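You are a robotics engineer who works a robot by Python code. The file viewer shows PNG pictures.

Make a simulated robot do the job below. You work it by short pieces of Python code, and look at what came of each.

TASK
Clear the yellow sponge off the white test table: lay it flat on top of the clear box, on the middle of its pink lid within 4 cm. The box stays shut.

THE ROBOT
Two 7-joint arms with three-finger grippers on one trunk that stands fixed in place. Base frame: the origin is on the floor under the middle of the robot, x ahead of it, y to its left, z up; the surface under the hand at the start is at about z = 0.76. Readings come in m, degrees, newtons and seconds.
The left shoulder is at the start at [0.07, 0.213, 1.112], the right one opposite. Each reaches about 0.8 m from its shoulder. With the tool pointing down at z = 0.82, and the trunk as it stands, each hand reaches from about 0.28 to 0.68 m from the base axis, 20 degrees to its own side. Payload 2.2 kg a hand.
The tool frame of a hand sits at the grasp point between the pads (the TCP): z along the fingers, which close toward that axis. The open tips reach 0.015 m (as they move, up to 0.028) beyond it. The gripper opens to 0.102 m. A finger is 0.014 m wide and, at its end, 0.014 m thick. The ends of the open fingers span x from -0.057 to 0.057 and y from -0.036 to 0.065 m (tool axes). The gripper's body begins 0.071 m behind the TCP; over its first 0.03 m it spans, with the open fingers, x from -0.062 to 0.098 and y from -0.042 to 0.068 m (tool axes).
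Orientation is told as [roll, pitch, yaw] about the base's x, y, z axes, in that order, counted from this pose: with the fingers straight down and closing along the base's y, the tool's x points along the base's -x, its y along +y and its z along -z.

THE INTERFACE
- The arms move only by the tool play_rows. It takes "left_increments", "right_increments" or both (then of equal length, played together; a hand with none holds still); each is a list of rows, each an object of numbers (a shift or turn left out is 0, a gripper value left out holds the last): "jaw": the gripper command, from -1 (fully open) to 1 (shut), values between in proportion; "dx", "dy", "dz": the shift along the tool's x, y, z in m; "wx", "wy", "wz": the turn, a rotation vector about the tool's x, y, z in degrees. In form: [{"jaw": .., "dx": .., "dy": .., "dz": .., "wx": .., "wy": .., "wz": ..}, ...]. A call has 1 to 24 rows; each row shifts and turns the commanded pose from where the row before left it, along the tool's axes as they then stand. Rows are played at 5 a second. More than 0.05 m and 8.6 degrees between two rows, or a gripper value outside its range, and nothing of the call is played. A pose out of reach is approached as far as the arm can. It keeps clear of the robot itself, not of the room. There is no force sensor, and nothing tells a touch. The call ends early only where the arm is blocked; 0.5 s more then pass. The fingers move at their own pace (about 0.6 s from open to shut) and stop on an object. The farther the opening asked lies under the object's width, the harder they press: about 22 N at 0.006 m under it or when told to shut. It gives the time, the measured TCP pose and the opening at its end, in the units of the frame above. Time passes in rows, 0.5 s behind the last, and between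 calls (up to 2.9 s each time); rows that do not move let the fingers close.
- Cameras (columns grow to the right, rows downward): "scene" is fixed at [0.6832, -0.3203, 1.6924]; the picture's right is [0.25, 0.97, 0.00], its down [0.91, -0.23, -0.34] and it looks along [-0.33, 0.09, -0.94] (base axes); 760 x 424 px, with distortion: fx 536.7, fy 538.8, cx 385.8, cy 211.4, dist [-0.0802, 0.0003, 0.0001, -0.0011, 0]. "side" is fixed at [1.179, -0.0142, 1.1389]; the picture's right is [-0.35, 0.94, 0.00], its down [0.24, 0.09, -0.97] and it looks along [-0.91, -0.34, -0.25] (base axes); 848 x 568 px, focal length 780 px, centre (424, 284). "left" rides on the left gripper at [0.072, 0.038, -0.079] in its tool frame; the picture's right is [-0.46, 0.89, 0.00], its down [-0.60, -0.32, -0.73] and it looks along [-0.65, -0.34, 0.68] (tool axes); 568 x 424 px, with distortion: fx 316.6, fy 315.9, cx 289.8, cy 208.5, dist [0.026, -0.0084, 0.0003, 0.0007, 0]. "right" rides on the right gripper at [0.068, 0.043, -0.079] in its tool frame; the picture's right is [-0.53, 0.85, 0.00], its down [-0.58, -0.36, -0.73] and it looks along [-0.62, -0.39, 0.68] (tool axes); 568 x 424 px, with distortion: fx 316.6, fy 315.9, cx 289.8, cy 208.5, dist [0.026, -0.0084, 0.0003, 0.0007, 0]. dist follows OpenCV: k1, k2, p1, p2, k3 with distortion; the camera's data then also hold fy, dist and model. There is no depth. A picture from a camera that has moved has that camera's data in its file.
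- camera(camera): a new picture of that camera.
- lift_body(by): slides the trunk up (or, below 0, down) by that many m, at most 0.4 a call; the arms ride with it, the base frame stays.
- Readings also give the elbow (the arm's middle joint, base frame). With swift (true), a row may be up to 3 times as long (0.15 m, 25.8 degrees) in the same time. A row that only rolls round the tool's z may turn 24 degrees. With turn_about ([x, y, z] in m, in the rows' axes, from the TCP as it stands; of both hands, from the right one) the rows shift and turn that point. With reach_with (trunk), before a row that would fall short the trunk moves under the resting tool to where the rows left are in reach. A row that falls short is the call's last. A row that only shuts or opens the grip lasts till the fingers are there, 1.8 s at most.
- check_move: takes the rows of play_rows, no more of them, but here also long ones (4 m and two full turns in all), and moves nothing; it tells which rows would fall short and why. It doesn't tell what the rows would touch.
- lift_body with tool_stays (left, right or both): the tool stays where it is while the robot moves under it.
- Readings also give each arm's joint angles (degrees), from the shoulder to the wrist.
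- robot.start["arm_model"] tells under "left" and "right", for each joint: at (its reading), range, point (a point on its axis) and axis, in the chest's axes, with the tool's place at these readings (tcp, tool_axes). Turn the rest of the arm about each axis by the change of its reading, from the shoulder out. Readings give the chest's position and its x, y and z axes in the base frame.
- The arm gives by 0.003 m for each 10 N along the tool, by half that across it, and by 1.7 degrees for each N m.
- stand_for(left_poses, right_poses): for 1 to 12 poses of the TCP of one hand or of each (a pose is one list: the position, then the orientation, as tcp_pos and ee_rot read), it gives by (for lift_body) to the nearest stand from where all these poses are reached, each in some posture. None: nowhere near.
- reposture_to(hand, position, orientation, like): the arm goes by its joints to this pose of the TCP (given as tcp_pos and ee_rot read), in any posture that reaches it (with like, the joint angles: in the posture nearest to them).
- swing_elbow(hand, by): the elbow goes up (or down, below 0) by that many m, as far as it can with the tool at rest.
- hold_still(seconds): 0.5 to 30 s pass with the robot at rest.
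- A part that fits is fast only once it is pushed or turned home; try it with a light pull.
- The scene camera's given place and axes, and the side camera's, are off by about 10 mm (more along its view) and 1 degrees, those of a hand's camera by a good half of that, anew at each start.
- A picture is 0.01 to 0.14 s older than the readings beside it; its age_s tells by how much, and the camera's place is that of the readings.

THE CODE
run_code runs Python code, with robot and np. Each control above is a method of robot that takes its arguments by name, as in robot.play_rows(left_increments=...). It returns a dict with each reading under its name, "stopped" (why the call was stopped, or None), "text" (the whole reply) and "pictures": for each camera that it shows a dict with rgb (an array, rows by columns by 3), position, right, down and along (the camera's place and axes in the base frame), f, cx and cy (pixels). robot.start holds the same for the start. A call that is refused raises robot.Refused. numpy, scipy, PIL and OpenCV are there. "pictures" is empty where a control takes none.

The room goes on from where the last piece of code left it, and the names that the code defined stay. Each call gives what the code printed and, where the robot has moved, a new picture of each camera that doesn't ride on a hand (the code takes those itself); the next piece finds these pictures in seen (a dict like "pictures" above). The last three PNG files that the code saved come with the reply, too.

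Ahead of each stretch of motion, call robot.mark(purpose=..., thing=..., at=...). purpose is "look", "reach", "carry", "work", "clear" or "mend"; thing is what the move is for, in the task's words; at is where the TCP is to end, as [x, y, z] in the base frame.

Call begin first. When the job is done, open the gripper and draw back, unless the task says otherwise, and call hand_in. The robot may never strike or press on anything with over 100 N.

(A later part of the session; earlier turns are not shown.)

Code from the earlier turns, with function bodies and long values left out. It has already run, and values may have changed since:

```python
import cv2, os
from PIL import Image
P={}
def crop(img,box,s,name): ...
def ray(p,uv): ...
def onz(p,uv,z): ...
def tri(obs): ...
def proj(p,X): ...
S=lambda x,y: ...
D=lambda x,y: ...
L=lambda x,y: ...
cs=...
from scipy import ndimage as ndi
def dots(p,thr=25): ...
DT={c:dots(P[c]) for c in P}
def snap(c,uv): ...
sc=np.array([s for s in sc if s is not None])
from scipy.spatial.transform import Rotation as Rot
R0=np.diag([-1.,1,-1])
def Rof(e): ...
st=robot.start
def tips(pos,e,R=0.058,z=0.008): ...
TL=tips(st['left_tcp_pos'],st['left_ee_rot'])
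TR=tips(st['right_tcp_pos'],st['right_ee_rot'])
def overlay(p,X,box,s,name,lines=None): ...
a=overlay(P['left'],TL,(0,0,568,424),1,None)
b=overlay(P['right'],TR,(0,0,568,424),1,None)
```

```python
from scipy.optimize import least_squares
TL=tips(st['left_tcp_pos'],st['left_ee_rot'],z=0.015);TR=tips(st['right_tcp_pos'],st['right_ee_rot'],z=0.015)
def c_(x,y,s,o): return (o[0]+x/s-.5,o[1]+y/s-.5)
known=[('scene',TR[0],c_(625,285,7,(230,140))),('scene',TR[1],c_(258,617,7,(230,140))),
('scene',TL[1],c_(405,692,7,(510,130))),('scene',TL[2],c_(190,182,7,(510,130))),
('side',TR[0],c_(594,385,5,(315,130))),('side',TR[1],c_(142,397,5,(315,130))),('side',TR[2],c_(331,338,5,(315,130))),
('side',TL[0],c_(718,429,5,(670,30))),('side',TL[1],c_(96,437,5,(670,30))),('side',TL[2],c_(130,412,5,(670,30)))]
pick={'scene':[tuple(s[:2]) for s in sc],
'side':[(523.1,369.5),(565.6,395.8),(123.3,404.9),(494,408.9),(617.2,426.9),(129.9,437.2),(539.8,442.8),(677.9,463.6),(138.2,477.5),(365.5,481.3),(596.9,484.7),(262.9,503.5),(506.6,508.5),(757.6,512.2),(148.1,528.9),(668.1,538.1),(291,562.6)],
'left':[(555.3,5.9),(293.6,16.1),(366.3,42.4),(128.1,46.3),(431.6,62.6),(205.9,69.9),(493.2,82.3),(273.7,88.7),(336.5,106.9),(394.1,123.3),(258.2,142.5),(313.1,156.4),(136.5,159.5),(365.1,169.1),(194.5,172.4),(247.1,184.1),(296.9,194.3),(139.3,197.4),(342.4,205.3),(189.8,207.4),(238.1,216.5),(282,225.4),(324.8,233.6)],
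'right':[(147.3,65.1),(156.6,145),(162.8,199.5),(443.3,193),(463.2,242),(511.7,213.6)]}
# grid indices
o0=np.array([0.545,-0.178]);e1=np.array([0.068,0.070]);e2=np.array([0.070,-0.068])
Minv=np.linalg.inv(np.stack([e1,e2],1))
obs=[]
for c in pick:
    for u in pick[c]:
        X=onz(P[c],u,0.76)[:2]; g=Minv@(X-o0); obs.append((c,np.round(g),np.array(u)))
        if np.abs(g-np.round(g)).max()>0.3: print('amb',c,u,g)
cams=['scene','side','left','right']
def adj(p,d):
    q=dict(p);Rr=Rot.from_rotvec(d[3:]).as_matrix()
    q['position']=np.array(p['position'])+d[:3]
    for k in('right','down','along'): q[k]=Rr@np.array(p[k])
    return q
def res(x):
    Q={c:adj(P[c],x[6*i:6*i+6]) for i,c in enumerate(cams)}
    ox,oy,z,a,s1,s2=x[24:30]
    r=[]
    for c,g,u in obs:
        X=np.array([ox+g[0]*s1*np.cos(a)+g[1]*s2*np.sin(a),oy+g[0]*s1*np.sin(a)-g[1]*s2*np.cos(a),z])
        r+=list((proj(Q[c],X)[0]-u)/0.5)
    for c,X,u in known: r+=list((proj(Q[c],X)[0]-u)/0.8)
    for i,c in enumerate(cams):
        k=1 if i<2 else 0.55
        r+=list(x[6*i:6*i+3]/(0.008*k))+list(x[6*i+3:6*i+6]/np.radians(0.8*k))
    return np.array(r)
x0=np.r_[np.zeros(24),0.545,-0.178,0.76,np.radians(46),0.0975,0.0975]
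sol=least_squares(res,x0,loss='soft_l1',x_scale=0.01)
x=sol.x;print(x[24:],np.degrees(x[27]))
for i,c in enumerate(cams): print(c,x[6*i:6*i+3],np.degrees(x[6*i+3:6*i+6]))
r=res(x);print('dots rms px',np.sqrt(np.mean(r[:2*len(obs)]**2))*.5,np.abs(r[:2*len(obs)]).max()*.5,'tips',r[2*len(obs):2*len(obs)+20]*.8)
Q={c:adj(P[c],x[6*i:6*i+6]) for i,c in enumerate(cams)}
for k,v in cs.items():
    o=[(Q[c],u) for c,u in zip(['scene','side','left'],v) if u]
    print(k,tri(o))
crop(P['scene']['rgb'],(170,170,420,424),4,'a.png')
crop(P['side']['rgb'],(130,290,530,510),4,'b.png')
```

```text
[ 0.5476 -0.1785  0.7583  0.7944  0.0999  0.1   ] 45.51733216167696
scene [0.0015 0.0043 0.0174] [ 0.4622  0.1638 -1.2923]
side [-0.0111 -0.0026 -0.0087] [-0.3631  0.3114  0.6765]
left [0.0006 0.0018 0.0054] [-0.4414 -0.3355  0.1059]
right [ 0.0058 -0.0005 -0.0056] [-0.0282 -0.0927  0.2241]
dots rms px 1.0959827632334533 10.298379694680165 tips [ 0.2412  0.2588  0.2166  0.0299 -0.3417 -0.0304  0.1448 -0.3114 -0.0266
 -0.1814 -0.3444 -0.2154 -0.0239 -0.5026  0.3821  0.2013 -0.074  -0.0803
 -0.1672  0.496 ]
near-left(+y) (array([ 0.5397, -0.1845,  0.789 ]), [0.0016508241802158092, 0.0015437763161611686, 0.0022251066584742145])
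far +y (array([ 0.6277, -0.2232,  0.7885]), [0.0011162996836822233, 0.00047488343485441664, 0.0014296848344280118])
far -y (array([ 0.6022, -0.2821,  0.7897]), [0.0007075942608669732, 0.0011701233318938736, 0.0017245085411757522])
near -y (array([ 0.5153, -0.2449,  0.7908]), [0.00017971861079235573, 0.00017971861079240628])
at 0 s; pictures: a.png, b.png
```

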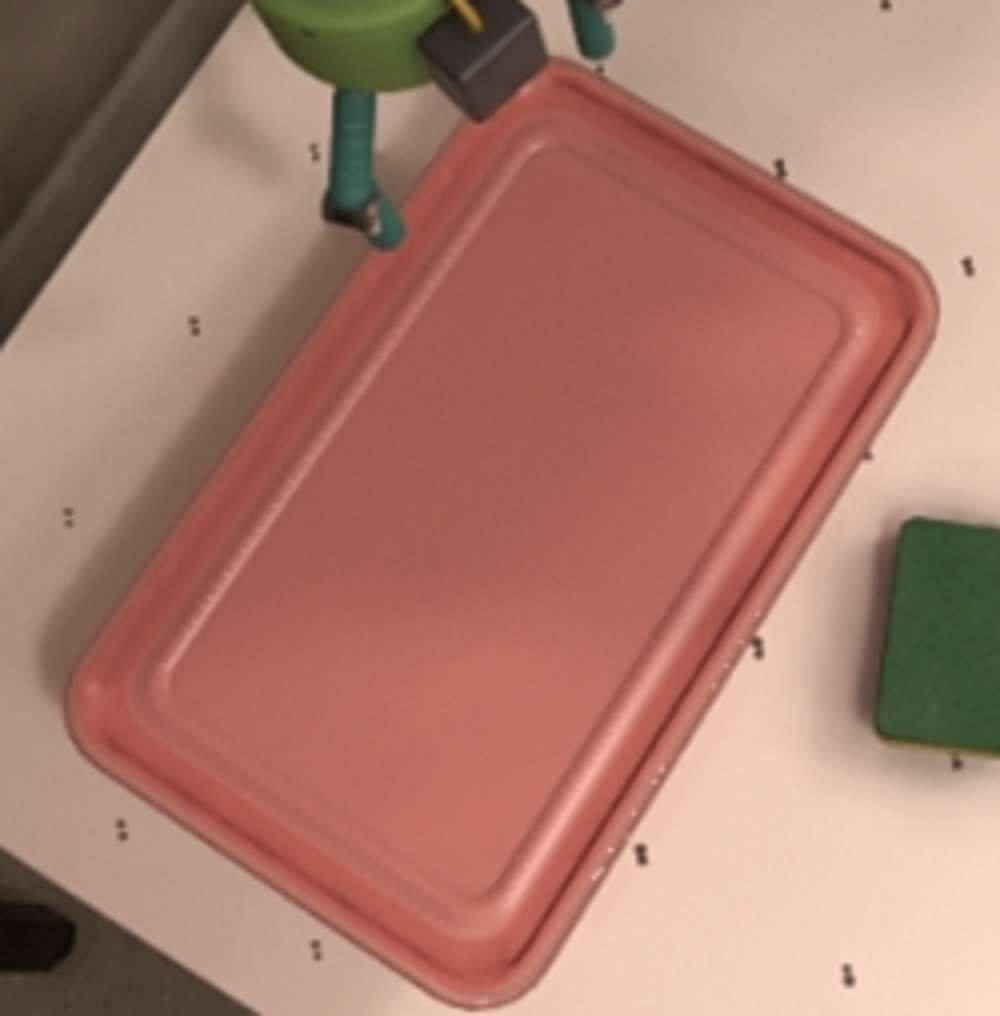

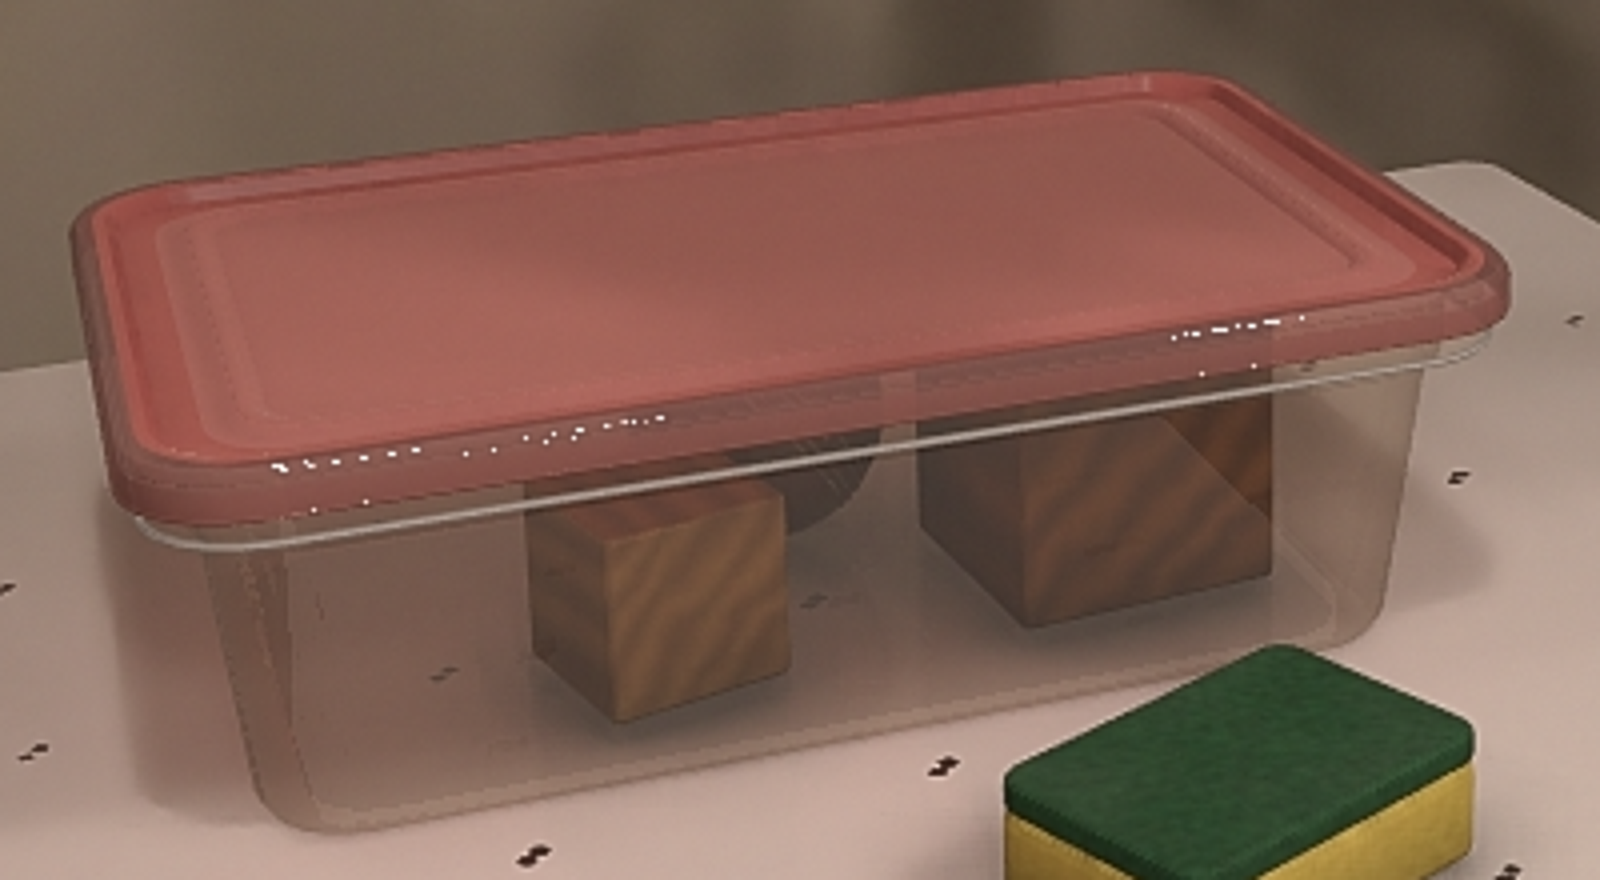

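```python
for i,(c,g,u) in enumerate(obs):
    e=r[2*i:2*i+2]*.5
    if np.abs(e).max()>1: print(c,g,u,e)
A=lambda x,y:c_(x,y,4,(170,170)); B=lambda x,y:c_(x,y,4,(130,290))
def sdf(p,cx,cy,a,hl,hw,rr):
    d=np.array(p)[...,:2]-[cx,cy]; u=np.abs(d@[np.cos(a),np.sin(a)])-hl+rr; v=np.abs(d@[-np.sin(a),np.cos(a)])-hw+rr
    return np.hypot(np.maximum(u,0),np.maximum(v,0))+np.minimum(np.maximum(u,v),0)-rr
def rrect(cx,cy,a,hl,hw,rr,z):
    pts=[]
    for k,(sx,sy) in enumerate([(1,1),(-1,1),(-1,-1),(1,-1)]):
        for t in np.linspace(0,90,8)+90*k:
            pts.append([sx*(hl-rr)+rr*np.cos(np.radians(t)),sy*(hw-rr)+rr*np.sin(np.radians(t))])
    pts.append(pts[0]);pts=np.array(pts)
    pts=np.vstack([np.linspace(pts[i],pts[i+1],6) for i in range(len(pts)-1)])
    M=np.array([[np.cos(a),-np.sin(a)],[np.sin(a),np.cos(a)]])
    return np.c_[pts@M.T+[cx,cy],np.full(len(pts),z)]
o_sc=[A(*p) for p in[(560,57),(700,133),(850,222),(925,268),(939,310),(860,460),(740,655),(600,890),(530,991),(480,1008),(400,982),(250,878),(100,775),(67,715),(100,640),(220,465),(340,296),(440,157)]]
o_sd=[B(*p) for p in[(72,230),(110,195),(180,180),(500,142),(900,98),(1160,69),(1230,80),(1350,160),(1470,232)]]
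def f(x): return np.r_[[sdf(onz(Q['scene'],u,x[6]-0.004),*x[:6]) for u in o_sc],[sdf(onz(Q['side'],u,x[6]),*x[:6]) for u in o_sd]]
s=least_squares(f,[0.48,-0.42,-0.8,0.17,0.1,0.02,0.86]);lid=s.x;print(lid,np.degrees(lid[2]),s.fun)
# inner panel corners
for k,(a,b) in {'A':(A(548,143),B(1150,112)),'B':(A(845,322),B(1358,268)),'C':(A(478,897),B(265,412)),'D':(A(170,688),B(212,232))}.items():
    print(k,tri([(Q['scene'],a),(Q['side'],b)]))
# sponge
o_sc=[S(*p) for p in[(260,172),(400,190),(525,208),(555,240),(535,450),(510,670),(480,706),(330,690),(190,670),(166,640),(195,420),(222,210)]]
o_sd=[D(*p) for p in[(135,283),(330,190),(510,101),(545,95),(700,153),(820,208)]]
o_l=[L(*p) for p in[(200,412),(260,550),(325,690),(360,712),(500,705),(625,698),(648,665)]]
def f2(x): return np.r_[[sdf(onz(Q['scene'],u,x[6]),*x[:6]) for u in o_sc],[sdf(onz(Q['side'],u,x[6]),*x[:6]) for u in o_sd],[sdf(onz(Q['left'],u,x[6]),*x[:6]) for u in o_l]]
s=least_squares(f2,[0.57,-0.233,-0.4,0.047,0.032,0.008,0.79]);sp=s.x;print(sp,np.degrees(sp[2]),s.fun)
lines=[rrect(*lid),rrect(*sp),rrect(*sp[:6],0.759)]
C=np.array([[lid[0],lid[1],lid[6]],[sp[0],sp[1],sp[6]]])
overlay(Q['side'],C,(130,290,530,560),3,'a.png',lines)
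overlay(Q['right'],C,(0,0,568,424),2,'b.png',lines)
overlay(Q['left'],C,(0,0,284,260),3,'c.png',lines);
print('sponge centre to lid edge',sdf(sp[:2],*lid[:6]))
```

```text
scene [ 2. -1.] [559.3587 314.1015] [ 0.1512 -1.1437]
side [ 1. -2.] [757.6 512.2] [-1.2315 -0.2175]
left [ 2. -1.] [366.3  42.4] [ 0.1178 -1.9846]
left [ 0. -0.] [205.9  69.9] [-1.2805 -0.89  ]
right [1. 2.] [511.7 213.6] [ -6.7878 -10.2984]
[ 0.4815 -0.399  -0.8163  0.1714  0.1102  0.0302  0.8628] -46.772104475060054 [ 0.0016  0.0012  0.      0.0011  0.0002 -0.0002 -0.0004  0.001  -0.0001
 -0.0015  0.0017  0.0009  0.0008 -0.0002 -0.001   0.0001 -0.0002 -0.0006
 -0.0016 -0.0008  0.0001  0.0014 -0.0004  0.0013 -0.001  -0.003  -0.0004]
A (array([ 0.3356, -0.3503,  0.8608]), [0.0005959115352789276, 0.000595911535278951])
B (array([ 0.4449, -0.2498,  0.8603]), [0.0009851939166113102, 0.0009851939166113832])
C (array([ 0.6269, -0.4466,  0.8621]), [0.0022662769866515697, 0.0022662769866517])
D (array([ 0.5181, -0.5469,  0.858 ]), [0.0017830045017017812, 0.0017830045017017252])
[ 0.5709 -0.2339 -0.3992  0.0471  0.0321  0.0048  0.7896] -22.872378351197394 [ 0.     -0.0001 -0.0006 -0.0002 -0.0001 -0.0007  0.0001  0.0006  0.0002
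  0.0008  0.0004  0.      0.0005  0.0001  0.0005 -0.0001  0.001  -0.0002
 -0.0005 -0.0005 -0.0013 -0.0007 -0.0003  0.      0.001 ]
sponge centre to lid edge 0.0680408833424154
at 0 s; pictures: a.png, b.png, c.png
```

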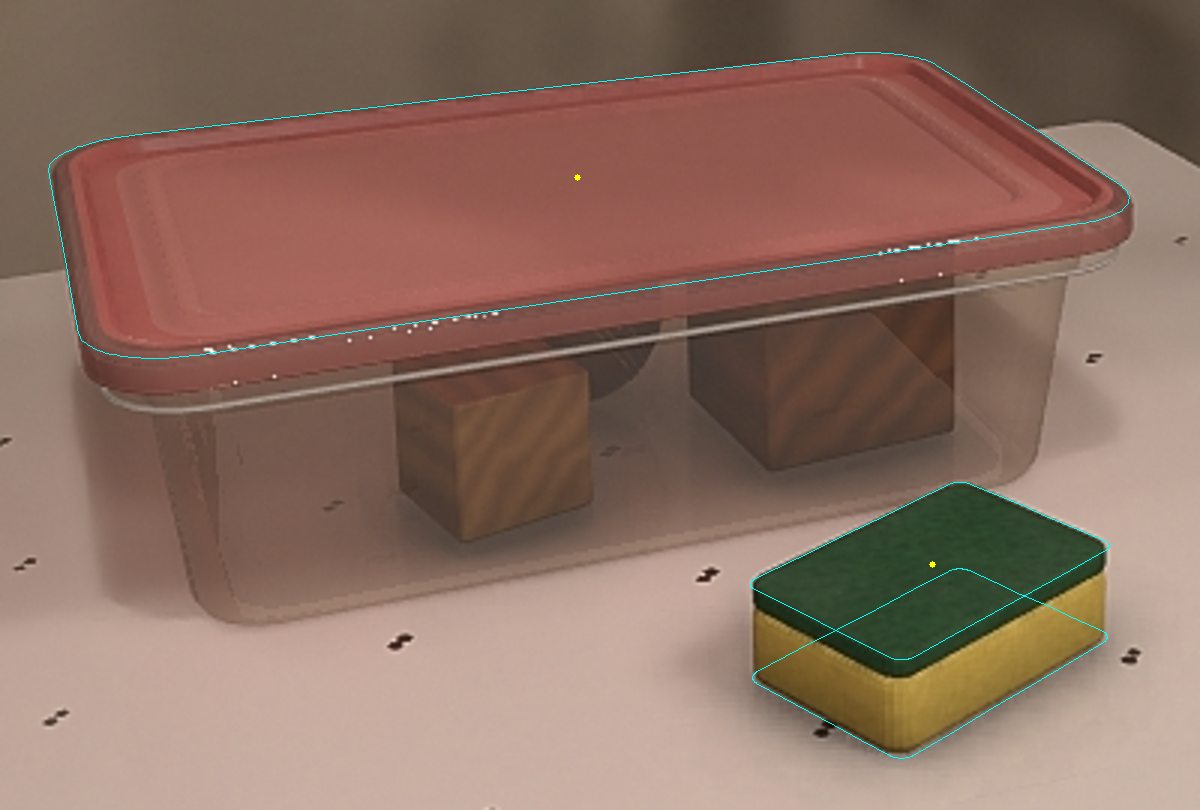

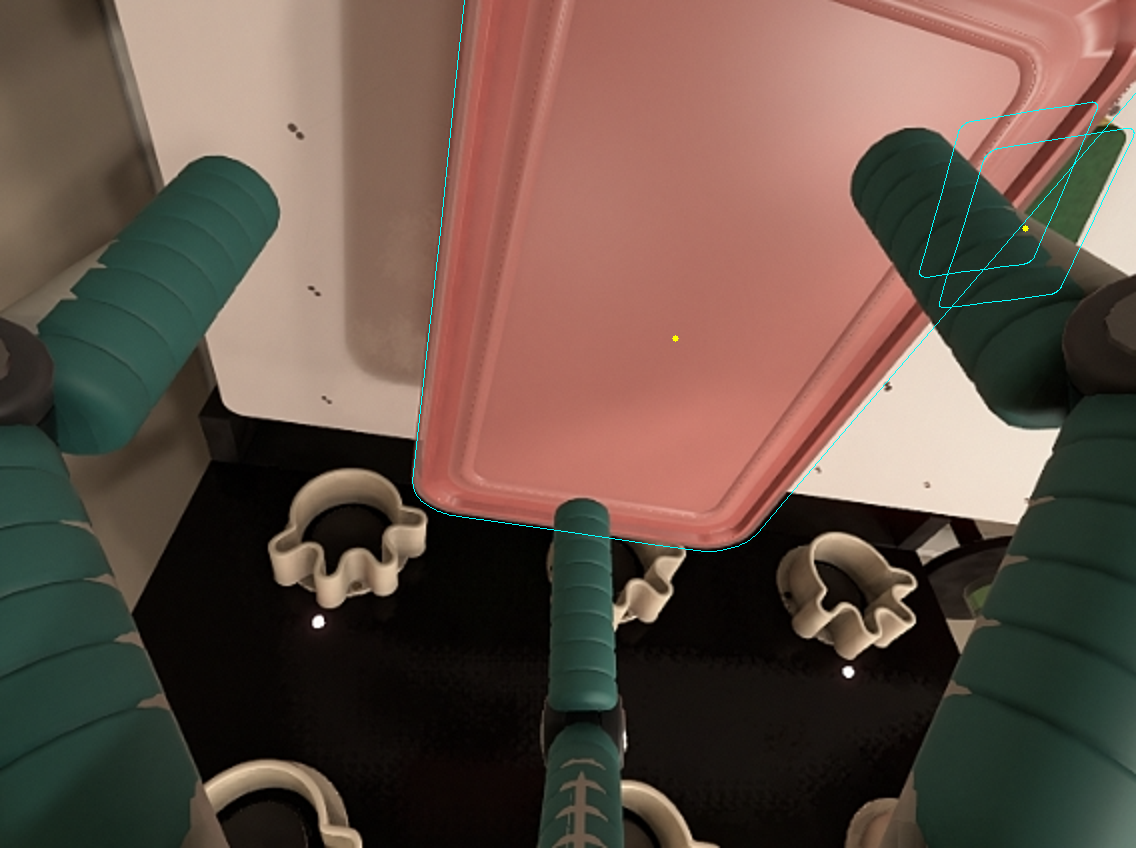

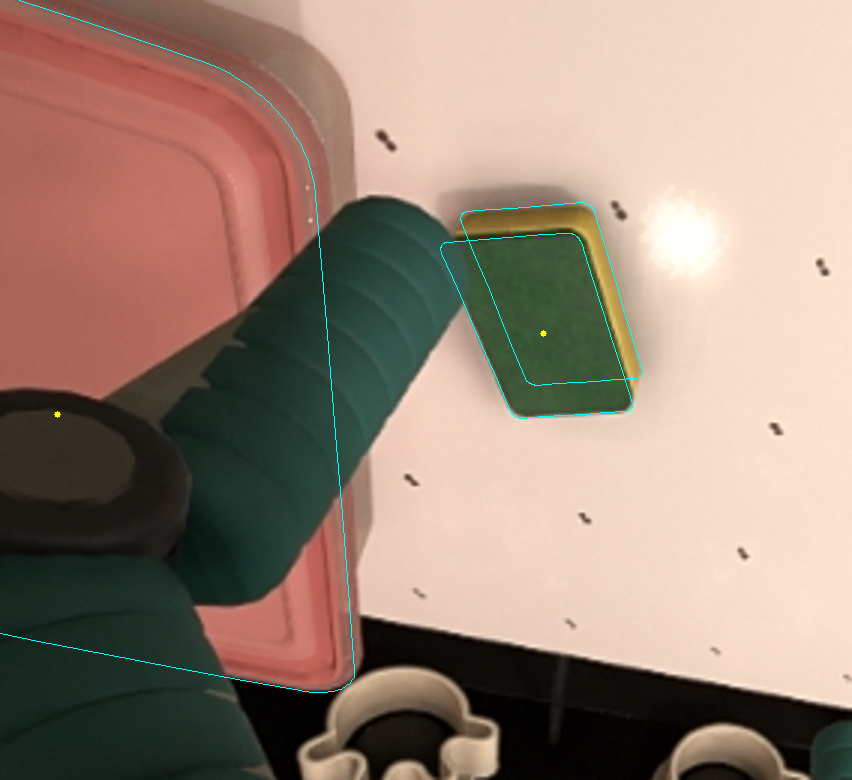

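```python
def rows_from(p0,Rc,poses,jaws=None):
    rows=[];p=np.array(p0,float)
    for i,(q,Rq) in enumerate(poses):
        d=Rc.T@(np.array(q)-p); w=np.degrees(Rot.from_matrix(Rc.T@Rq).as_rotvec())
        row=dict(dx=float(d[0]),dy=float(d[1]),dz=float(d[2]),wx=float(w[0]),wy=float(w[1]),wz=float(w[2]))
        if jaws is not None and jaws[i] is not None: row['jaw']=float(jaws[i])
        rows.append(row);p=np.array(q);Rc=Rq
    return rows
def ease(n,ramp=0.3):
    t=(np.arange(n)+.5)/n; v=np.minimum(1,np.minimum(t,1-t)/ramp); return np.cumsum(v)/v.sum()
def bez(ctrl,ss):
    ctrl=np.array(ctrl,float);t=np.linspace(0,1,400);from math import comb
    n=len(ctrl)-1;C=sum(comb(n,k)*((t**k)*(1-t)**(n-k))[:,None]*ctrl[k] for k in range(n+1))
    l=np.r_[0,np.cumsum(np.linalg.norm(np.diff(C,axis=0),axis=1))];l/=l[-1]
    return np.stack([np.interp(ss,l,C[:,k]) for k in range(3)],1)
ang=np.degrees(sp[2]); YAW=ang-30
uend=-np.array([np.cos(sp[2]),np.sin(sp[2])])
G=np.r_[sp[:2]+0.0085*uend,0.788]; print(G,YAW)
p0=np.array(st['right_tcp_pos']);e0=np.array(st['right_ee_rot'])
H=np.r_[G[:2],0.90]
ss=ease(11,0.25);pts=bez([p0,[0.47,-0.298,1.01],[G[0],G[1],0.99],H],ss)
sy=np.r_[ease(10,0.2),1]
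poses=[(q,Rof(e0*(1-s)+np.array([0,0,YAW])*s)) for q,s in zip(pts,sy)]
rows1=rows_from(p0,Rof(e0),poses)
print(pts);print([round(np.linalg.norm([r['dx'],r['dy'],r['dz']]),3) for r in rows1],[round(r['wz'],1) for r in rows1])
Pl=np.r_[lid[:2]+0.0085*uend,0.889]
extra=[(G,Rof([0,0,YAW])),(np.r_[G[:2],0.93],Rof([0,0,YAW])),(np.r_[Pl[:2],0.93],Rof([0,0,YAW])),(Pl,Rof([0,0,YAW])),(np.r_[Pl[:2],1.0],Rof([0,0,YAW]))]
print(robot.check_move(right_increments=rows_from(p0,Rof(e0),poses+extra))['text'])
# clearance of the open hand to the lid outline, at the grasp
for a in (90,210,330):
    d=np.array([np.cos(np.radians(a+YAW)),np.sin(np.radians(a+YAW))]);n=np.array([-d[1],d[0]])
    print(a+YAW,min(sdf(G[:2]+0.075*d+k*n,*lid[:6]) for k in(-.009,.009)),'tip to sponge',sdf(G[:2]+0.057*d,*sp[:6])-0.007)
print('body',sdf(G[:2],*lid[:6])-0.043)
```

```text
[ 0.5631 -0.2306  0.788 ] -52.8723783511974
[[ 0.366  -0.3733  1.015 ]
 [ 0.3822 -0.3616  1.014 ]
 [ 0.4091 -0.3421  1.0117]
 [ 0.4386 -0.3207  1.0077]
 [ 0.4678 -0.2996  1.0015]
 [ 0.4965 -0.2788  0.9922]
 [ 0.5237 -0.2591  0.9777]
 [ 0.5469 -0.2423  0.9551]
 [ 0.5601 -0.2328  0.9263]
 [ 0.5629 -0.2307  0.9067]
 [ 0.5631 -0.2306  0.9   ]]
[np.float64(0.007), np.float64(0.02), np.float64(0.033), np.float64(0.037), np.float64(0.037), np.float64(0.037), np.float64(0.037), np.float64(0.036), np.float64(0.033), np.float64(0.02), np.float64(0.007)] [1.6, 4.9, 6.6, 6.6, 6.6, 6.6, 6.6, 6.6, 4.9, 1.6, 0.0]
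right hand would fall short: row 10, 11, 12, 13 (row 10: joint 1, 2 at its end (1 is at the shoulder); short by 0.011 m and 1.0 degrees; another posture of the arm reaches the last pose; with reach_with the robot looks for a place from which the rows are in reach)
37.1276216488026 0.1382161052956303 tip to sponge 0.010293773421635823
157.1276216488026 0.025983622729591534 tip to sponge 0.011449146626388317
277.1276216488026 0.013135316925905773 tip to sponge 0.010293773421635864
body 0.021597217001277605
at 0 s; pictures: scene, side
```

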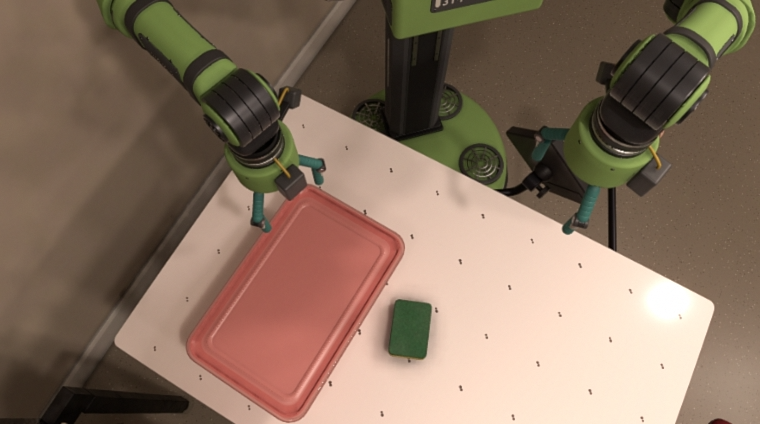

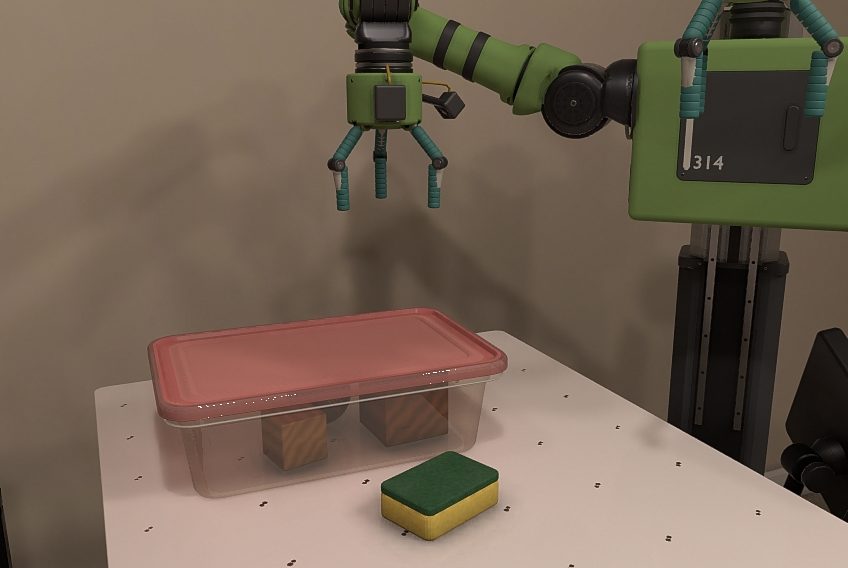

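```python
M=st['arm_model']['right'];q0=np.array(M['at']);rng=np.array(M['range']);chest=np.array(st['chest position'])
PT=np.array(M['point']);AX=np.array(M['axis']);AX/=np.linalg.norm(AX,axis=1)[:,None]
def fk(q,dz=0):
    Rr=np.eye(3);t=np.zeros(3);pts=[]
    for i in range(7):
        pts.append(Rr@PT[i]+t)
        Ri=Rot.from_rotvec(AX[i]*np.radians(q[i]-q0[i])).as_matrix()
        t=Rr@(PT[i]-Ri@PT[i])+t;Rr=Rr@Ri
    off=chest+[0,0,dz]
    return Rr@np.array(M['tcp'])+t+off,Rr@np.array(M['tool_axes']).T,np.array(pts)+off
def ik(p,Rt,seed,dz=0,w=1e-4,bounds=True):
    def f(q):
        a,b,_=fk(q,dz);return np.r_[(a-p)*10,Rot.from_matrix(b@Rt.T).as_rotvec(),w*np.radians(q-seed)]
    s=least_squares(f,np.clip(seed,rng[:,0]+.1,rng[:,1]-.1),bounds=(rng[:,0],rng[:,1]) if bounds else(-np.inf,np.inf))
    return s.x,np.linalg.norm(s.fun[:6])
np.set_printoptions(precision=3,suppress=True,linewidth=160)
Rg=Rof([0,0,YAW]);rs=np.random.default_rng(0)
for name,p,Rt in[('start',p0,Rof(e0)),('H',H,Rg),('G',G,Rg),('Pl',Pl,Rg)]:
    sols=[]
    for k in range(40):
        seed=rs.uniform(rng[:,0],rng[:,1]); seed[5]=-abs(seed[5]);seed[4]=abs(seed[4])
        q,e=ik(p,Rt,seed)
        if e<2e-3: sols.append(np.r_[q,fk(q)[2][3]])
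    sols=np.array(sols);sols=sols[np.argsort(sols[:,0])]
    print(name);print(np.round(sols[::2],2))
print(robot.stand_for(right_poses=[list(G)+[0,0,YAW],list(Pl)+[0,0,YAW]])['text'])
```

```text
start
[[ -65.64   97.44   87.03  116.6   102.66 -107.53   36.1     0.13   -0.51    1.14]
 [ -40.73   98.48   59.86  116.6   104.49 -103.81   35.17    0.12   -0.51    1.16]
 [ -13.39  104.23   27.59  116.6   108.58  -95.87   32.78    0.11   -0.5     1.19]
 [ -10.03  106.09   22.92  116.6   109.72  -93.79   32.06    0.11   -0.5     1.2 ]
 [  -2.35  115.88    8.6   116.6   115.73  -83.74   27.86    0.1    -0.48    1.25]
 [  -1.64  136.01   -6.2   116.59  130.9   -65.63   15.62    0.1    -0.43    1.33]
 [  70.27   79.77  -44.39  116.58   99.08 -115.     37.64    0.14   -0.51    1.11]
 [  70.27   79.77  -44.39  116.58   99.08 -115.     37.64    0.14   -0.51    1.11]
 [  70.27   79.77  -44.39  116.58   99.08 -115.     37.64    0.14   -0.51    1.11]
 [  70.27   79.77  -44.39  116.58   99.08 -115.     37.64    0.14   -0.51    1.11]
 [  88.17   81.83  -64.51  116.58  100.84 -111.3    36.93    0.14   -0.51    1.12]
 [  96.66   82.28  -73.8   116.58  101.48 -109.98   36.65    0.14   -0.51    1.13]
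 [ 121.48   82.44 -100.68  116.58  103.14 -106.55   35.87    0.13   -0.51    1.14]
 [ 134.53  -23.    114.96  116.61 -126.13  -70.29  -77.72    0.28   -0.12    1.31]
 [ 152.59  -10.72  135.24  116.59   32.61   54.61  120.9     0.22   -0.18    1.37]]
H
[[  63.77   27.75  -41.14   75.24   55.32 -115.     82.25    0.33   -0.34    1.01]
 [  63.77   27.75  -41.14   75.24   55.32 -115.     82.25    0.33   -0.34    1.01]
 [  63.77   27.75  -41.14   75.24   55.32 -115.     82.25    0.33   -0.34    1.01]
 [  69.82   32.53  -53.96   75.23   66.16 -108.34   86.26    0.32   -0.36    1.04]
 [  71.97   33.74  -58.13   75.23   69.3  -106.18   87.19    0.32   -0.36    1.05]
 [  77.13   35.91  -67.64   75.23   75.95 -101.29   88.77    0.32   -0.37    1.07]
 [  85.42   37.71  -82.1    75.23   85.2   -93.98   89.99    0.32   -0.38    1.1 ]
 [  91.52   37.94  -92.5    75.23   91.57  -88.79   90.14    0.32   -0.38    1.12]
 [ 104.98   35.18 -115.99   75.24  106.6   -76.93   88.24    0.32   -0.37    1.17]
 [ 107.25   34.18 -120.2    75.24  109.56  -74.76   87.51    0.32   -0.36    1.18]
 [ 117.23   26.76 -141.01   75.22  -53.18   63.98  -98.66    0.33   -0.33    1.22]]
G
[[  43.67   -0.85    4.77   70.46   -4.27 -113.93   48.27    0.3    -0.21    0.91]
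 [  45.96  -10.99   20.69   70.46  -23.91 -111.19   36.49    0.3    -0.17    0.93]
 [  46.31   16.36  -22.1    70.45   28.77 -109.91   68.05    0.3    -0.29    0.93]
 [  47.28   18.44  -25.8    70.45   32.78 -108.66   70.28    0.3    -0.3     0.94]
 [  47.3   -14.03   25.94   70.46  -29.88 -109.58   33.1     0.3    -0.15    0.93]
 [  47.76   19.35  -27.49   70.45   34.57 -108.05   71.25    0.3    -0.3     0.94]
 [  50.94   24.03  -36.98   70.45   43.92 -104.27   76.06    0.3    -0.32    0.95]
 [  53.43   26.7   -43.27   70.45   49.54 -101.54   78.7     0.3    -0.33    0.96]
 [  61.02   31.97  -59.72   70.44   62.5   -93.97   83.84    0.31   -0.35    1.  ]
 [  61.95   32.41  -61.56   70.44   63.82  -93.11   84.28    0.31   -0.35    1.  ]
 [  74.47   35.55  -84.93   70.44   79.43  -82.02   87.96    0.32   -0.37    1.05]
 [  83.52   35.14 -101.28   70.44   89.97  -74.09   88.72    0.33   -0.36    1.08]
 [ 105.03   22.14 -147.     70.43  -51.7    50.77 -100.33    0.35   -0.31    1.16]
 [ 105.03   22.14 -147.     70.43  -51.7    50.77 -100.33    0.35   -0.31    1.16]
 [ 105.03   22.14 -147.     70.43  -51.7    50.77 -100.33    0.35   -0.31    1.16]]
Pl
[[ -59.8   117.31   46.29   92.12  103.29  -73.59   75.2     0.21   -0.47    1.17]
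 [ -47.07  127.21   22.97   92.12  116.68  -61.48   70.45    0.23   -0.45    1.22]
 [ -42.91  136.81    9.44   92.12  130.18  -52.5    63.4     0.24   -0.42    1.26]
 [ -42.03  144.6     0.75   92.1   -37.08   46.73 -124.62    0.25   -0.39    1.28]
 [  44.52   53.41  -24.03   92.11   63.13 -115.     70.35    0.22   -0.45    1.  ]
 [  44.52   53.41  -24.03   92.11   63.13 -115.     70.35    0.22   -0.45    1.  ]
 [  44.52   53.41  -24.03   92.11   63.13 -115.     70.35    0.22   -0.45    1.  ]
 [  47.56   56.79  -30.47   92.11   67.51 -111.29   72.21    0.22   -0.46    1.01]
 [  53.86   61.25  -41.61   92.1    73.48 -105.7    74.3     0.21   -0.47    1.04]
 [  73.8    67.15  -70.49   92.1    83.94  -94.71   76.52    0.21   -0.48    1.08]
 [  90.99   68.09  -93.27   92.1    90.3   -87.63   76.88    0.21   -0.48    1.11]
 [ 103.03   67.17 -109.25   92.1    94.8   -82.63   76.66    0.21   -0.48    1.14]
 [ 107.03   66.53 -114.69   92.1    96.46  -80.81   76.48    0.21   -0.48    1.14]
 [ 108.22  -15.23  116.38   92.11   71.99   68.96  163.48    0.36   -0.16    1.19]
 [ 115.96   64.29 -127.33   92.1   100.77  -76.2    75.77    0.21   -0.48    1.16]
 [ 121.82   61.92 -136.25   92.11  104.42  -72.47   74.91    0.22   -0.47    1.18]]
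by: -0.1
at 0 s; pictures: scene, side
```

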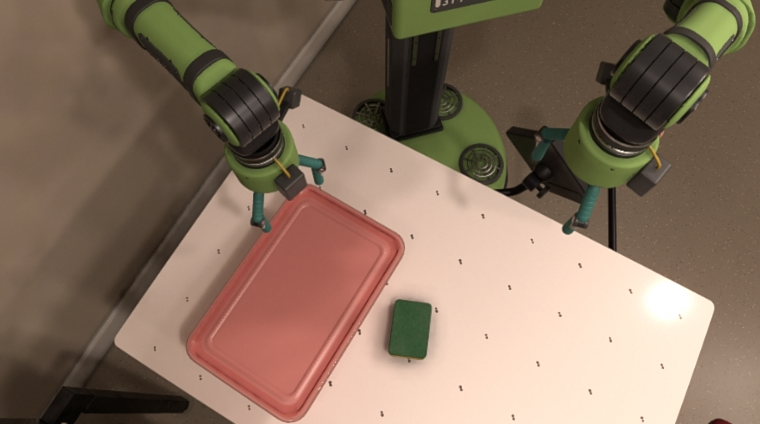

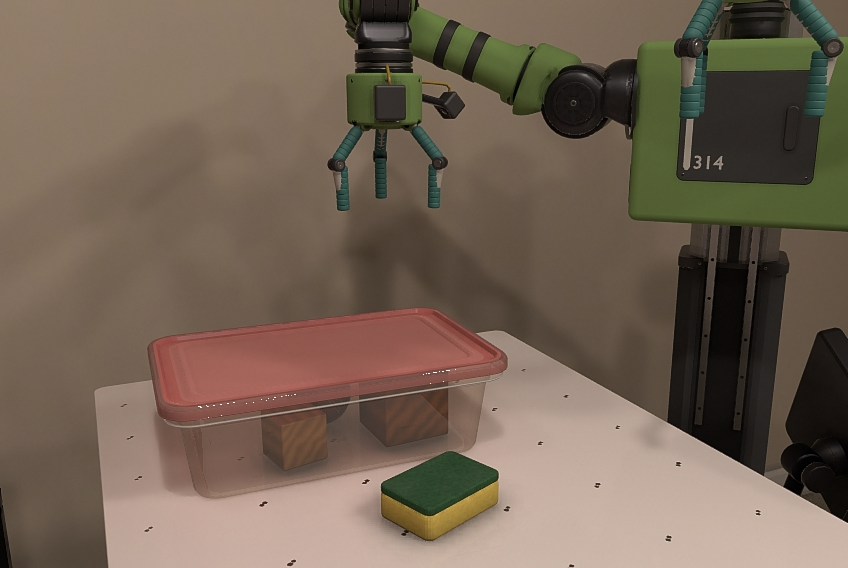

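```python
for dz in(-0.1,-0.15,-0.2,-0.25):
    out=[]
    for j2 in(120,135,145):
        q,e=ik(G,Rg,np.array([-55,j2,20,75,110,-60,80.]),dz);out.append((np.round(q),round(e,4)))
    print(dz,out)
for hz in(0.92,0.95):
  Hh=np.r_[G[:2],hz]
  for seed in([70,33,-54,75,66,-108,86],[85,38,-82,75,85,-94,90],[100,37,-108,75,100,-80,89]):
    q,e=ik(Hh,Rg,np.array(seed,float));print(hz,np.round(q,1),e)
    for s in np.linspace(0,1,9):
        p,Rr,pts=fk(q0+(q-q0)*s);print('  ',p,'tilt',round(np.degrees(np.arccos(-Rr[2,2]))),'elbow',pts[3])
```

```text
-0.1 [(array([-66., 147.,  46.,  80., 117., -63.,  87.]), np.float64(0.0679)), (array([-66., 147.,  46.,  80., 117., -63.,  87.]), np.float64(0.0679)), (array([-66., 147.,  46.,  80., 117., -63.,  87.]), np.float64(0.0679))]
-0.15 [(array([-66., 147.,  55.,  75., 115., -76.,  86.]), np.float64(0.0064)), (array([-66., 147.,  55.,  75., 115., -76.,  86.]), np.float64(0.0064)), (array([-66., 147.,  55.,  75., 115., -76.,  86.]), np.float64(0.0064))]
-0.2 [(array([-64., 147.,  61.,  72., 115., -84.,  85.]), np.float64(0.0)), (array([-64., 147.,  61.,  72., 115., -84.,  85.]), np.float64(0.0)), (array([-64., 147.,  61.,  72., 115., -84.,  85.]), np.float64(0.0))]
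-0.25 [(array([-65., 147.,  72.,  68., 111., -94.,  85.]), np.float64(0.0)), (array([-65., 147.,  72.,  68., 111., -94.,  85.]), np.float64(0.0)), (array([-65., 147.,  72.,  68., 111., -95.,  85.]), np.float64(0.0))]
0.92 [  72.    32.3  -53.5   75.1   67.1 -110.5   86.5] 1.4688855025566706e-09
   [ 0.359 -0.378  1.016] tilt 0 elbow [ 0.103 -0.492  1.227]
   [ 0.369 -0.414  0.999] tilt 5 elbow [ 0.091 -0.509  1.178]
   [ 0.382 -0.433  0.971] tilt 10 elbow [ 0.095 -0.515  1.127]
   [ 0.402 -0.432  0.938] tilt 13 elbow [ 0.115 -0.511  1.08 ]
   [ 0.431 -0.412  0.908] tilt 15 elbow [ 0.149 -0.497  1.043]
   [ 0.465 -0.376  0.889] tilt 16 elbow [ 0.193 -0.473  1.019]
   [ 0.5   -0.33   0.883] tilt 13 elbow [ 0.242 -0.441  1.012]
   [ 0.534 -0.28   0.894] tilt 8 elbow [ 0.288 -0.401  1.022]
code10:12: RuntimeWarning: invalid value encountered in arccos
  p,Rr,pts=fk(q0+(q-q0)*s);print('  ',p,'tilt',round(np.degrees(np.arccos(-Rr[2,2]))),'elbow',pts[3])
Traceback (most recent call last):
  File "code10", line 12, in <module>
    p,Rr,pts=fk(q0+(q-q0)*s);print('  ',p,'tilt',round(np.degrees(np.arccos(-Rr[2,2]))),'elbow',pts[3])
                                                 ~~~~~^^^^^^^^^^^^^^^^^^^^^^^^^^^^^^^^^
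ValueError: cannot convert float NaN to integer
at 0 s; pictures: none, as the robot has not moved
```

```python
def handpts(p,Rr):
    L_=[[0.065*np.cos(a),0.065*np.sin(a),0.015] for a in np.radians([90,210,330])]+[[0.076*np.cos(a),0.076*np.sin(a),-0.03] for a in np.radians([90,210,330])]+[[0.095,0.06,-0.07]]
    return p+np.array(L_)@Rr.T
for hz in(0.92,0.95):
  Hh=np.r_[G[:2],hz]
  for seed in([85,38,-82,75,85,-94,90],[100,37,-108,75,100,-80,89],[110,33,-125,75,110,-72,87]):
    q,e=ik(Hh,Rg,np.array(seed,float));print(hz,np.round(q,1),round(e,4))
    for s in np.linspace(0,1,7):
        p,Rr,pts=fk(q0+(q-q0)*s);print('  ',p,'tilt',round(np.degrees(np.arccos(min(1,-Rr[2,2])))),'low',round(handpts(p,Rr)[:,2].min(),3),'elbow',pts[3])
```

```text
0.92 [ 87.2  37.6 -81.2  75.1  86.  -96.3  90. ] 0.0
   [ 0.359 -0.378  1.016] tilt 0 low 1.001 elbow [ 0.103 -0.492  1.227]
   [ 0.369 -0.415  0.985] tilt 9 low 0.965 elbow [ 0.087 -0.512  1.164]
   [ 0.393 -0.414  0.94 ] tilt 17 low 0.911 elbow [ 0.105 -0.514  1.102]
   [ 0.43  -0.379  0.901] tilt 21 low 0.865 elbow [ 0.151 -0.5    1.057]
   [ 0.475 -0.324  0.881] tilt 21 low 0.845 elbow [ 0.213 -0.47   1.041]
   [ 0.52  -0.269  0.887] tilt 14 low 0.857 elbow [ 0.276 -0.427  1.059]
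   [ 0.563 -0.231  0.92 ] tilt 0 low 0.905 elbow [ 0.325 -0.375  1.105]
0.92 [ 102.3   36.7 -107.    75.1  102.   -83.4   89.1] 0.0
   [ 0.359 -0.378  1.016] tilt 0 low 1.001 elbow [ 0.103 -0.492  1.227]
   [ 0.367 -0.406  0.977] tilt 12 low 0.954 elbow [ 0.086 -0.512  1.162]
   [ 0.393 -0.389  0.928] tilt 23 low 0.893 elbow [ 0.107 -0.514  1.1  ]
   [ 0.433 -0.338  0.89 ] tilt 29 low 0.847 elbow [ 0.16  -0.498  1.061]
   [ 0.474 -0.277  0.874] tilt 27 low 0.831 elbow [ 0.227 -0.466  1.058]
   [ 0.516 -0.235  0.881] tilt 18 low 0.848 elbow [ 0.287 -0.423  1.094]
   [ 0.563 -0.231  0.92 ] tilt 0 low 0.905 elbow [ 0.323 -0.372  1.16 ]
0.92 [ 111.2   33.2 -123.4   75.1  113.3  -75.    86.4] 0.0
   [ 0.359 -0.378  1.016] tilt 0 low 1.001 elbow [ 0.103 -0.492  1.227]
   [ 0.366 -0.397  0.971] tilt 15 low 0.945 elbow [ 0.085 -0.513  1.158]
   [ 0.394 -0.367  0.919] tilt 28 low 0.879 elbow [ 0.111 -0.513  1.094]
   [ 0.433 -0.302  0.883] tilt 35 low 0.835 elbow [ 0.171 -0.494  1.059]
   [ 0.471 -0.237  0.869] tilt 32 low 0.821 elbow [ 0.241 -0.458  1.067]
   [ 0.51  -0.207  0.875] tilt 20 low 0.838 elbow [ 0.298 -0.412  1.116]
   [ 0.563 -0.231  0.92 ] tilt 0 low 0.905 elbow [ 0.322 -0.359  1.194]
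0.95 [ 90.2  37.1 -80.3  74.3  87.5 -99.5  89.8] 0.0
   [ 0.359 -0.378  1.016] tilt 0 low 1.001 elbow [ 0.103 -0.492  1.227]
   [ 0.369 -0.415  0.988] tilt 9 low 0.968 elbow [ 0.087 -0.512  1.164]
   [ 0.393 -0.414  0.947] tilt 17 low 0.917 elbow [ 0.105 -0.514  1.102]
   [ 0.432 -0.379  0.912] tilt 22 low 0.875 elbow [ 0.153 -0.499  1.059]
   [ 0.477 -0.324  0.898] tilt 21 low 0.861 elbow [ 0.217 -0.469  1.046]
   [ 0.522 -0.269  0.91 ] tilt 14 low 0.88 elbow [ 0.28  -0.426  1.068]
   [ 0.563 -0.231  0.95 ] tilt 0 low 0.935 elbow [ 0.326 -0.373  1.119]
0.95 [ 105.1   36.5 -106.1   74.3  103.5  -86.7   88.6] 0.0
   [ 0.359 -0.378  1.016] tilt 0 low 1.001 elbow [ 0.103 -0.492  1.227]
   [ 0.367 -0.406  0.98 ] tilt 12 low 0.957 elbow [ 0.085 -0.512  1.162]
   [ 0.393 -0.389  0.935] tilt 23 low 0.9 elbow [ 0.108 -0.514  1.1  ]
   [ 0.434 -0.339  0.902] tilt 29 low 0.859 elbow [ 0.162 -0.497  1.063]
   [ 0.477 -0.278  0.892] tilt 28 low 0.848 elbow [ 0.229 -0.466  1.064]
   [ 0.518 -0.236  0.905] tilt 18 low 0.871 elbow [ 0.288 -0.422  1.103]
   [ 0.563 -0.231  0.95 ] tilt 0 low 0.935 elbow [ 0.321 -0.37   1.173]
0.95 [ 114.    33.1 -122.5   74.3  114.7  -78.5   85.8] 0.0
   [ 0.359 -0.378  1.016] tilt 0 low 1.001 elbow [ 0.103 -0.492  1.227]
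   [ 0.366 -0.397  0.974] tilt 15 low 0.948 elbow [ 0.085 -0.513  1.158]
   [ 0.394 -0.367  0.926] tilt 28 low 0.886 elbow [ 0.112 -0.513  1.095]
   [ 0.434 -0.304  0.895] tilt 35 low 0.847 elbow [ 0.172 -0.494  1.062]
   [ 0.473 -0.239  0.886] tilt 33 low 0.838 elbow [ 0.243 -0.458  1.073]
   [ 0.512 -0.208  0.898] tilt 21 low 0.862 elbow [ 0.298 -0.412  1.126]
   [ 0.563 -0.231  0.95 ] tilt 0 low 0.935 elbow [ 0.318 -0.358  1.207]
at 0 s; pictures: none, as the robot has not moved
```

```python
for hz in(0.99,1.01,1.03):
  Hh=np.r_[G[:2],hz]
  for seed in([80,35,-60,75,75,-110,88],[90,38,-78,75,85,-104,90]):
    q,e=ik(Hh,Rg,np.array(seed,float));
    path=[fk(q0+(q-q0)*s) for s in np.linspace(0,1,31)]
    print(hz,np.round(q,1),round(e,4),'tcp min',round(min(p[0][2] for p in path),3),'low',round(min(handpts(p[0],p[1])[:,2].min() for p in path),3),'elbow min',round(min(p[2][3][2] for p in path),3))
    qq=q.copy()
    for z in np.linspace(hz,G[2],12): qq,e=ik(np.r_[G[:2],z],Rg,qq)
    print('    at grasp',np.round(qq),round(e,4))
```

```text
0.99 [  83.8   32.8  -59.8   72.1   75.9 -113.6   87.9] 0.0 tcp min 0.922 low 0.888 elbow min 1.034
    at grasp [ 66.  34. -69.  70.  69. -90.  86.] 0.0
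0.99 [  92.5   35.7  -76.1   72.1   87.2 -105.3   89.2] 0.0 tcp min 0.92 low 0.882 elbow min 1.048
    at grasp [ 74.  35. -84.  70.  79. -83.  88.] 0.0
1.01 [  86.7   32.2  -60.4   70.5   77.2 -115.    87.6] 0.0 tcp min 0.931 low 0.897 elbow min 1.038
    at grasp [ 66.  34. -69.  70.  69. -89.  86.] 0.0
1.01 [  94.6   34.9  -75.6   70.5   87.9 -107.4   88.7] 0.0 tcp min 0.928 low 0.89 elbow min 1.051
    at grasp [ 74.  36. -84.  70.  79. -82.  88.] 0.0
1.03 [  90.9   32.1  -63.9   68.6   80.5 -115.    87.5] 0.0 tcp min 0.939 low 0.903 elbow min 1.044
    at grasp [ 68.  34. -73.  70.  71. -88.  86.] 0.0
1.03 [  96.8   33.9  -75.1   68.6   88.5 -109.4   88.1] 0.0 tcp min 0.937 low 0.898 elbow min 1.052
    at grasp [ 74.  36. -84.  70.  79. -82.  88.] 0.0
at 0 s; pictures: none, as the robot has not moved
```

```python
robot.mark(purpose="reach",thing="yellow sponge",at=[float(v) for v in G])
try:
    r1=robot.reposture_to(hand='right',position=[float(G[0]),float(G[1]),1.01],orientation=[0,0,float(YAW)],like=[94.6,34.9,-75.6,70.5,87.9,-107.4,88.7])
    print(r1['text'])
    pr=robot.camera(camera='right')['pictures']['right']
    overlay(pr,C,(0,0,568,424),2,'a.png',lines)
except robot.Refused as ex: print('refused',ex)
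```

```text
time: 3.9
left_tcp_pos: [0.4996, -0.0186, 1.1222]
left_ee_rot: [0.0, 0.0, -0.1]
left_finger_gap: 0.1
left_joint angles: [111.4, 0.9, -77.7, 56.6, -78.0, 111.8, -119.7]
left_elbow: [0.3478, 0.192, 1.2279]
right_tcp_pos: [0.5626, -0.2295, 1.0106]
right_ee_rot: [0.1, 0.1, -52.9]
right_finger_gap: 0.0995
right_joint angles: [92.8, 34.6, -71.7, 70.8, 85.6, -109.4, 88.7]
right_elbow: [0.3346, -0.3608, 1.1325]
trunk travel left (down, up): [-0.65, 0.29]
chest position: [-0.0006, 0.0006, 1.1102]
chest axes: [[1.0, 0.0, -0.0002], [0.0, 1.0, 0.0], [0.0002, 0.0, 1.0]]
at 4 s; pictures: scene, side, a.png
```

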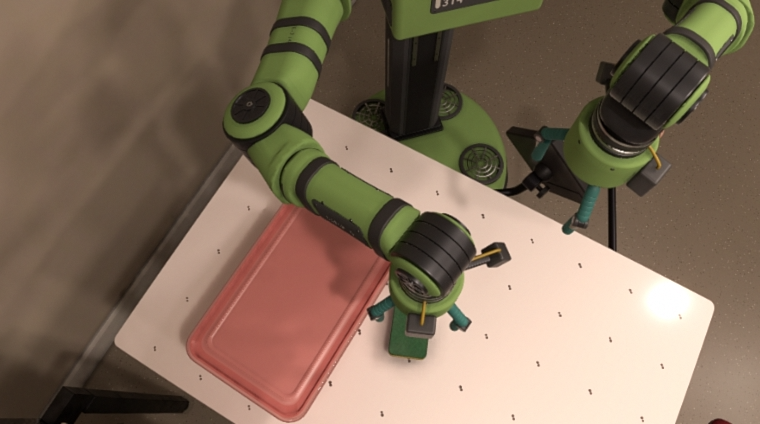

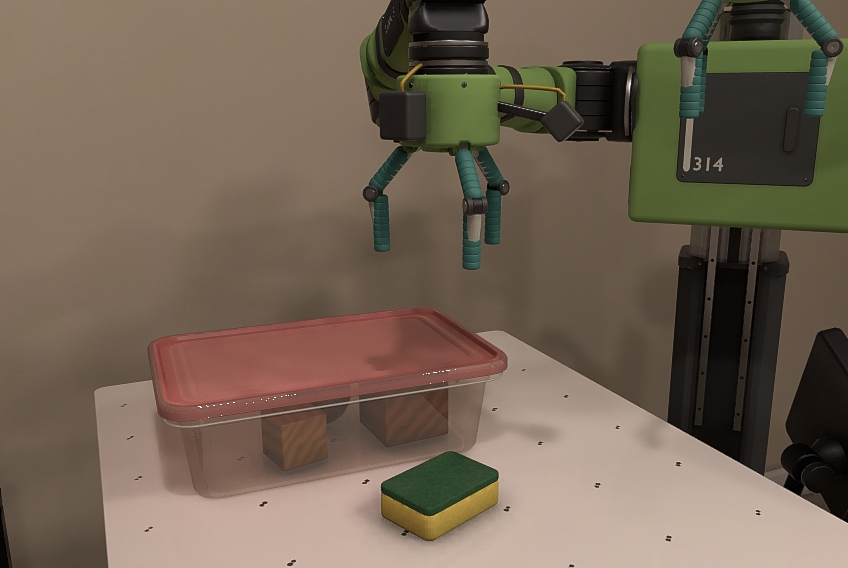

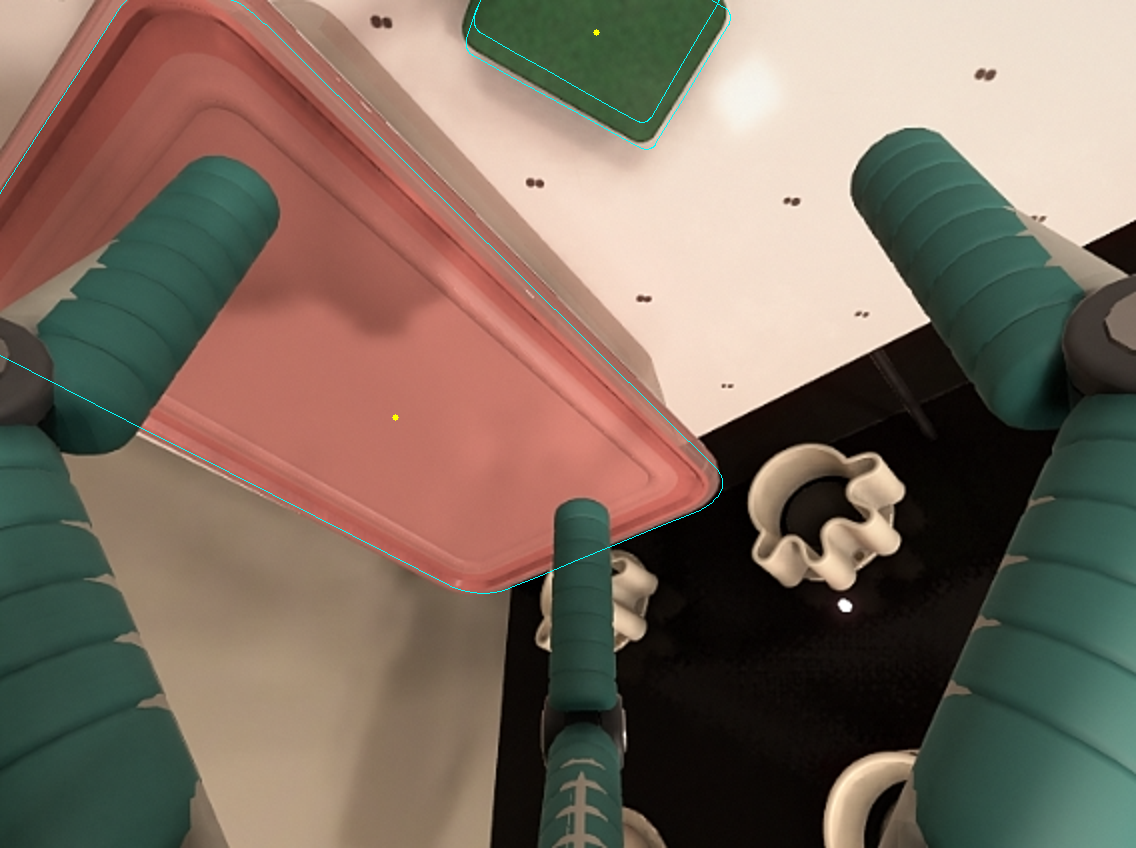

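```python
def cur(c): q=dict(Q[c]);q['rgb']=robot.camera(camera=c)['pictures'][c]['rgb'];return q
p1=np.array(r1['right_tcp_pos']);e1_=np.array(r1['right_ee_rot'])
T=tips(p1,e1_,z=0.015,R=0.057)
Tg=tips(G,[0,0,YAW],z=0.015,R=0.057)
overlay(cur('side'),np.vstack([T,Tg]),(330,150,560,560),3,'a.png',lines)
overlay(cur('scene'),T,(340,220,520,380),5,'b.png',lines)
ss=ease(9,0.3)
desc=[(p1*(1-s)+G*s,Rg) for s in ss]
desc=[(np.r_[(p1[:2]+(G[:2]-p1[:2])*min(1,3*s)),q[2]],Rg) for (q,_),s in zip(desc,ss)]
rows2=rows_from(p1,Rof(e1_),desc);print([round(r['dz'],3) for r in rows2])
print(robot.check_move(right_increments=rows_from(p1,Rof(e1_),desc+extra[1:]))['text'])
```

```text
[0.007, 0.02, 0.033, 0.035, 0.035, 0.035, 0.033, 0.02, 0.007]
every row is in reach
at 4 s; pictures: scene, side, a.png, b.png
```

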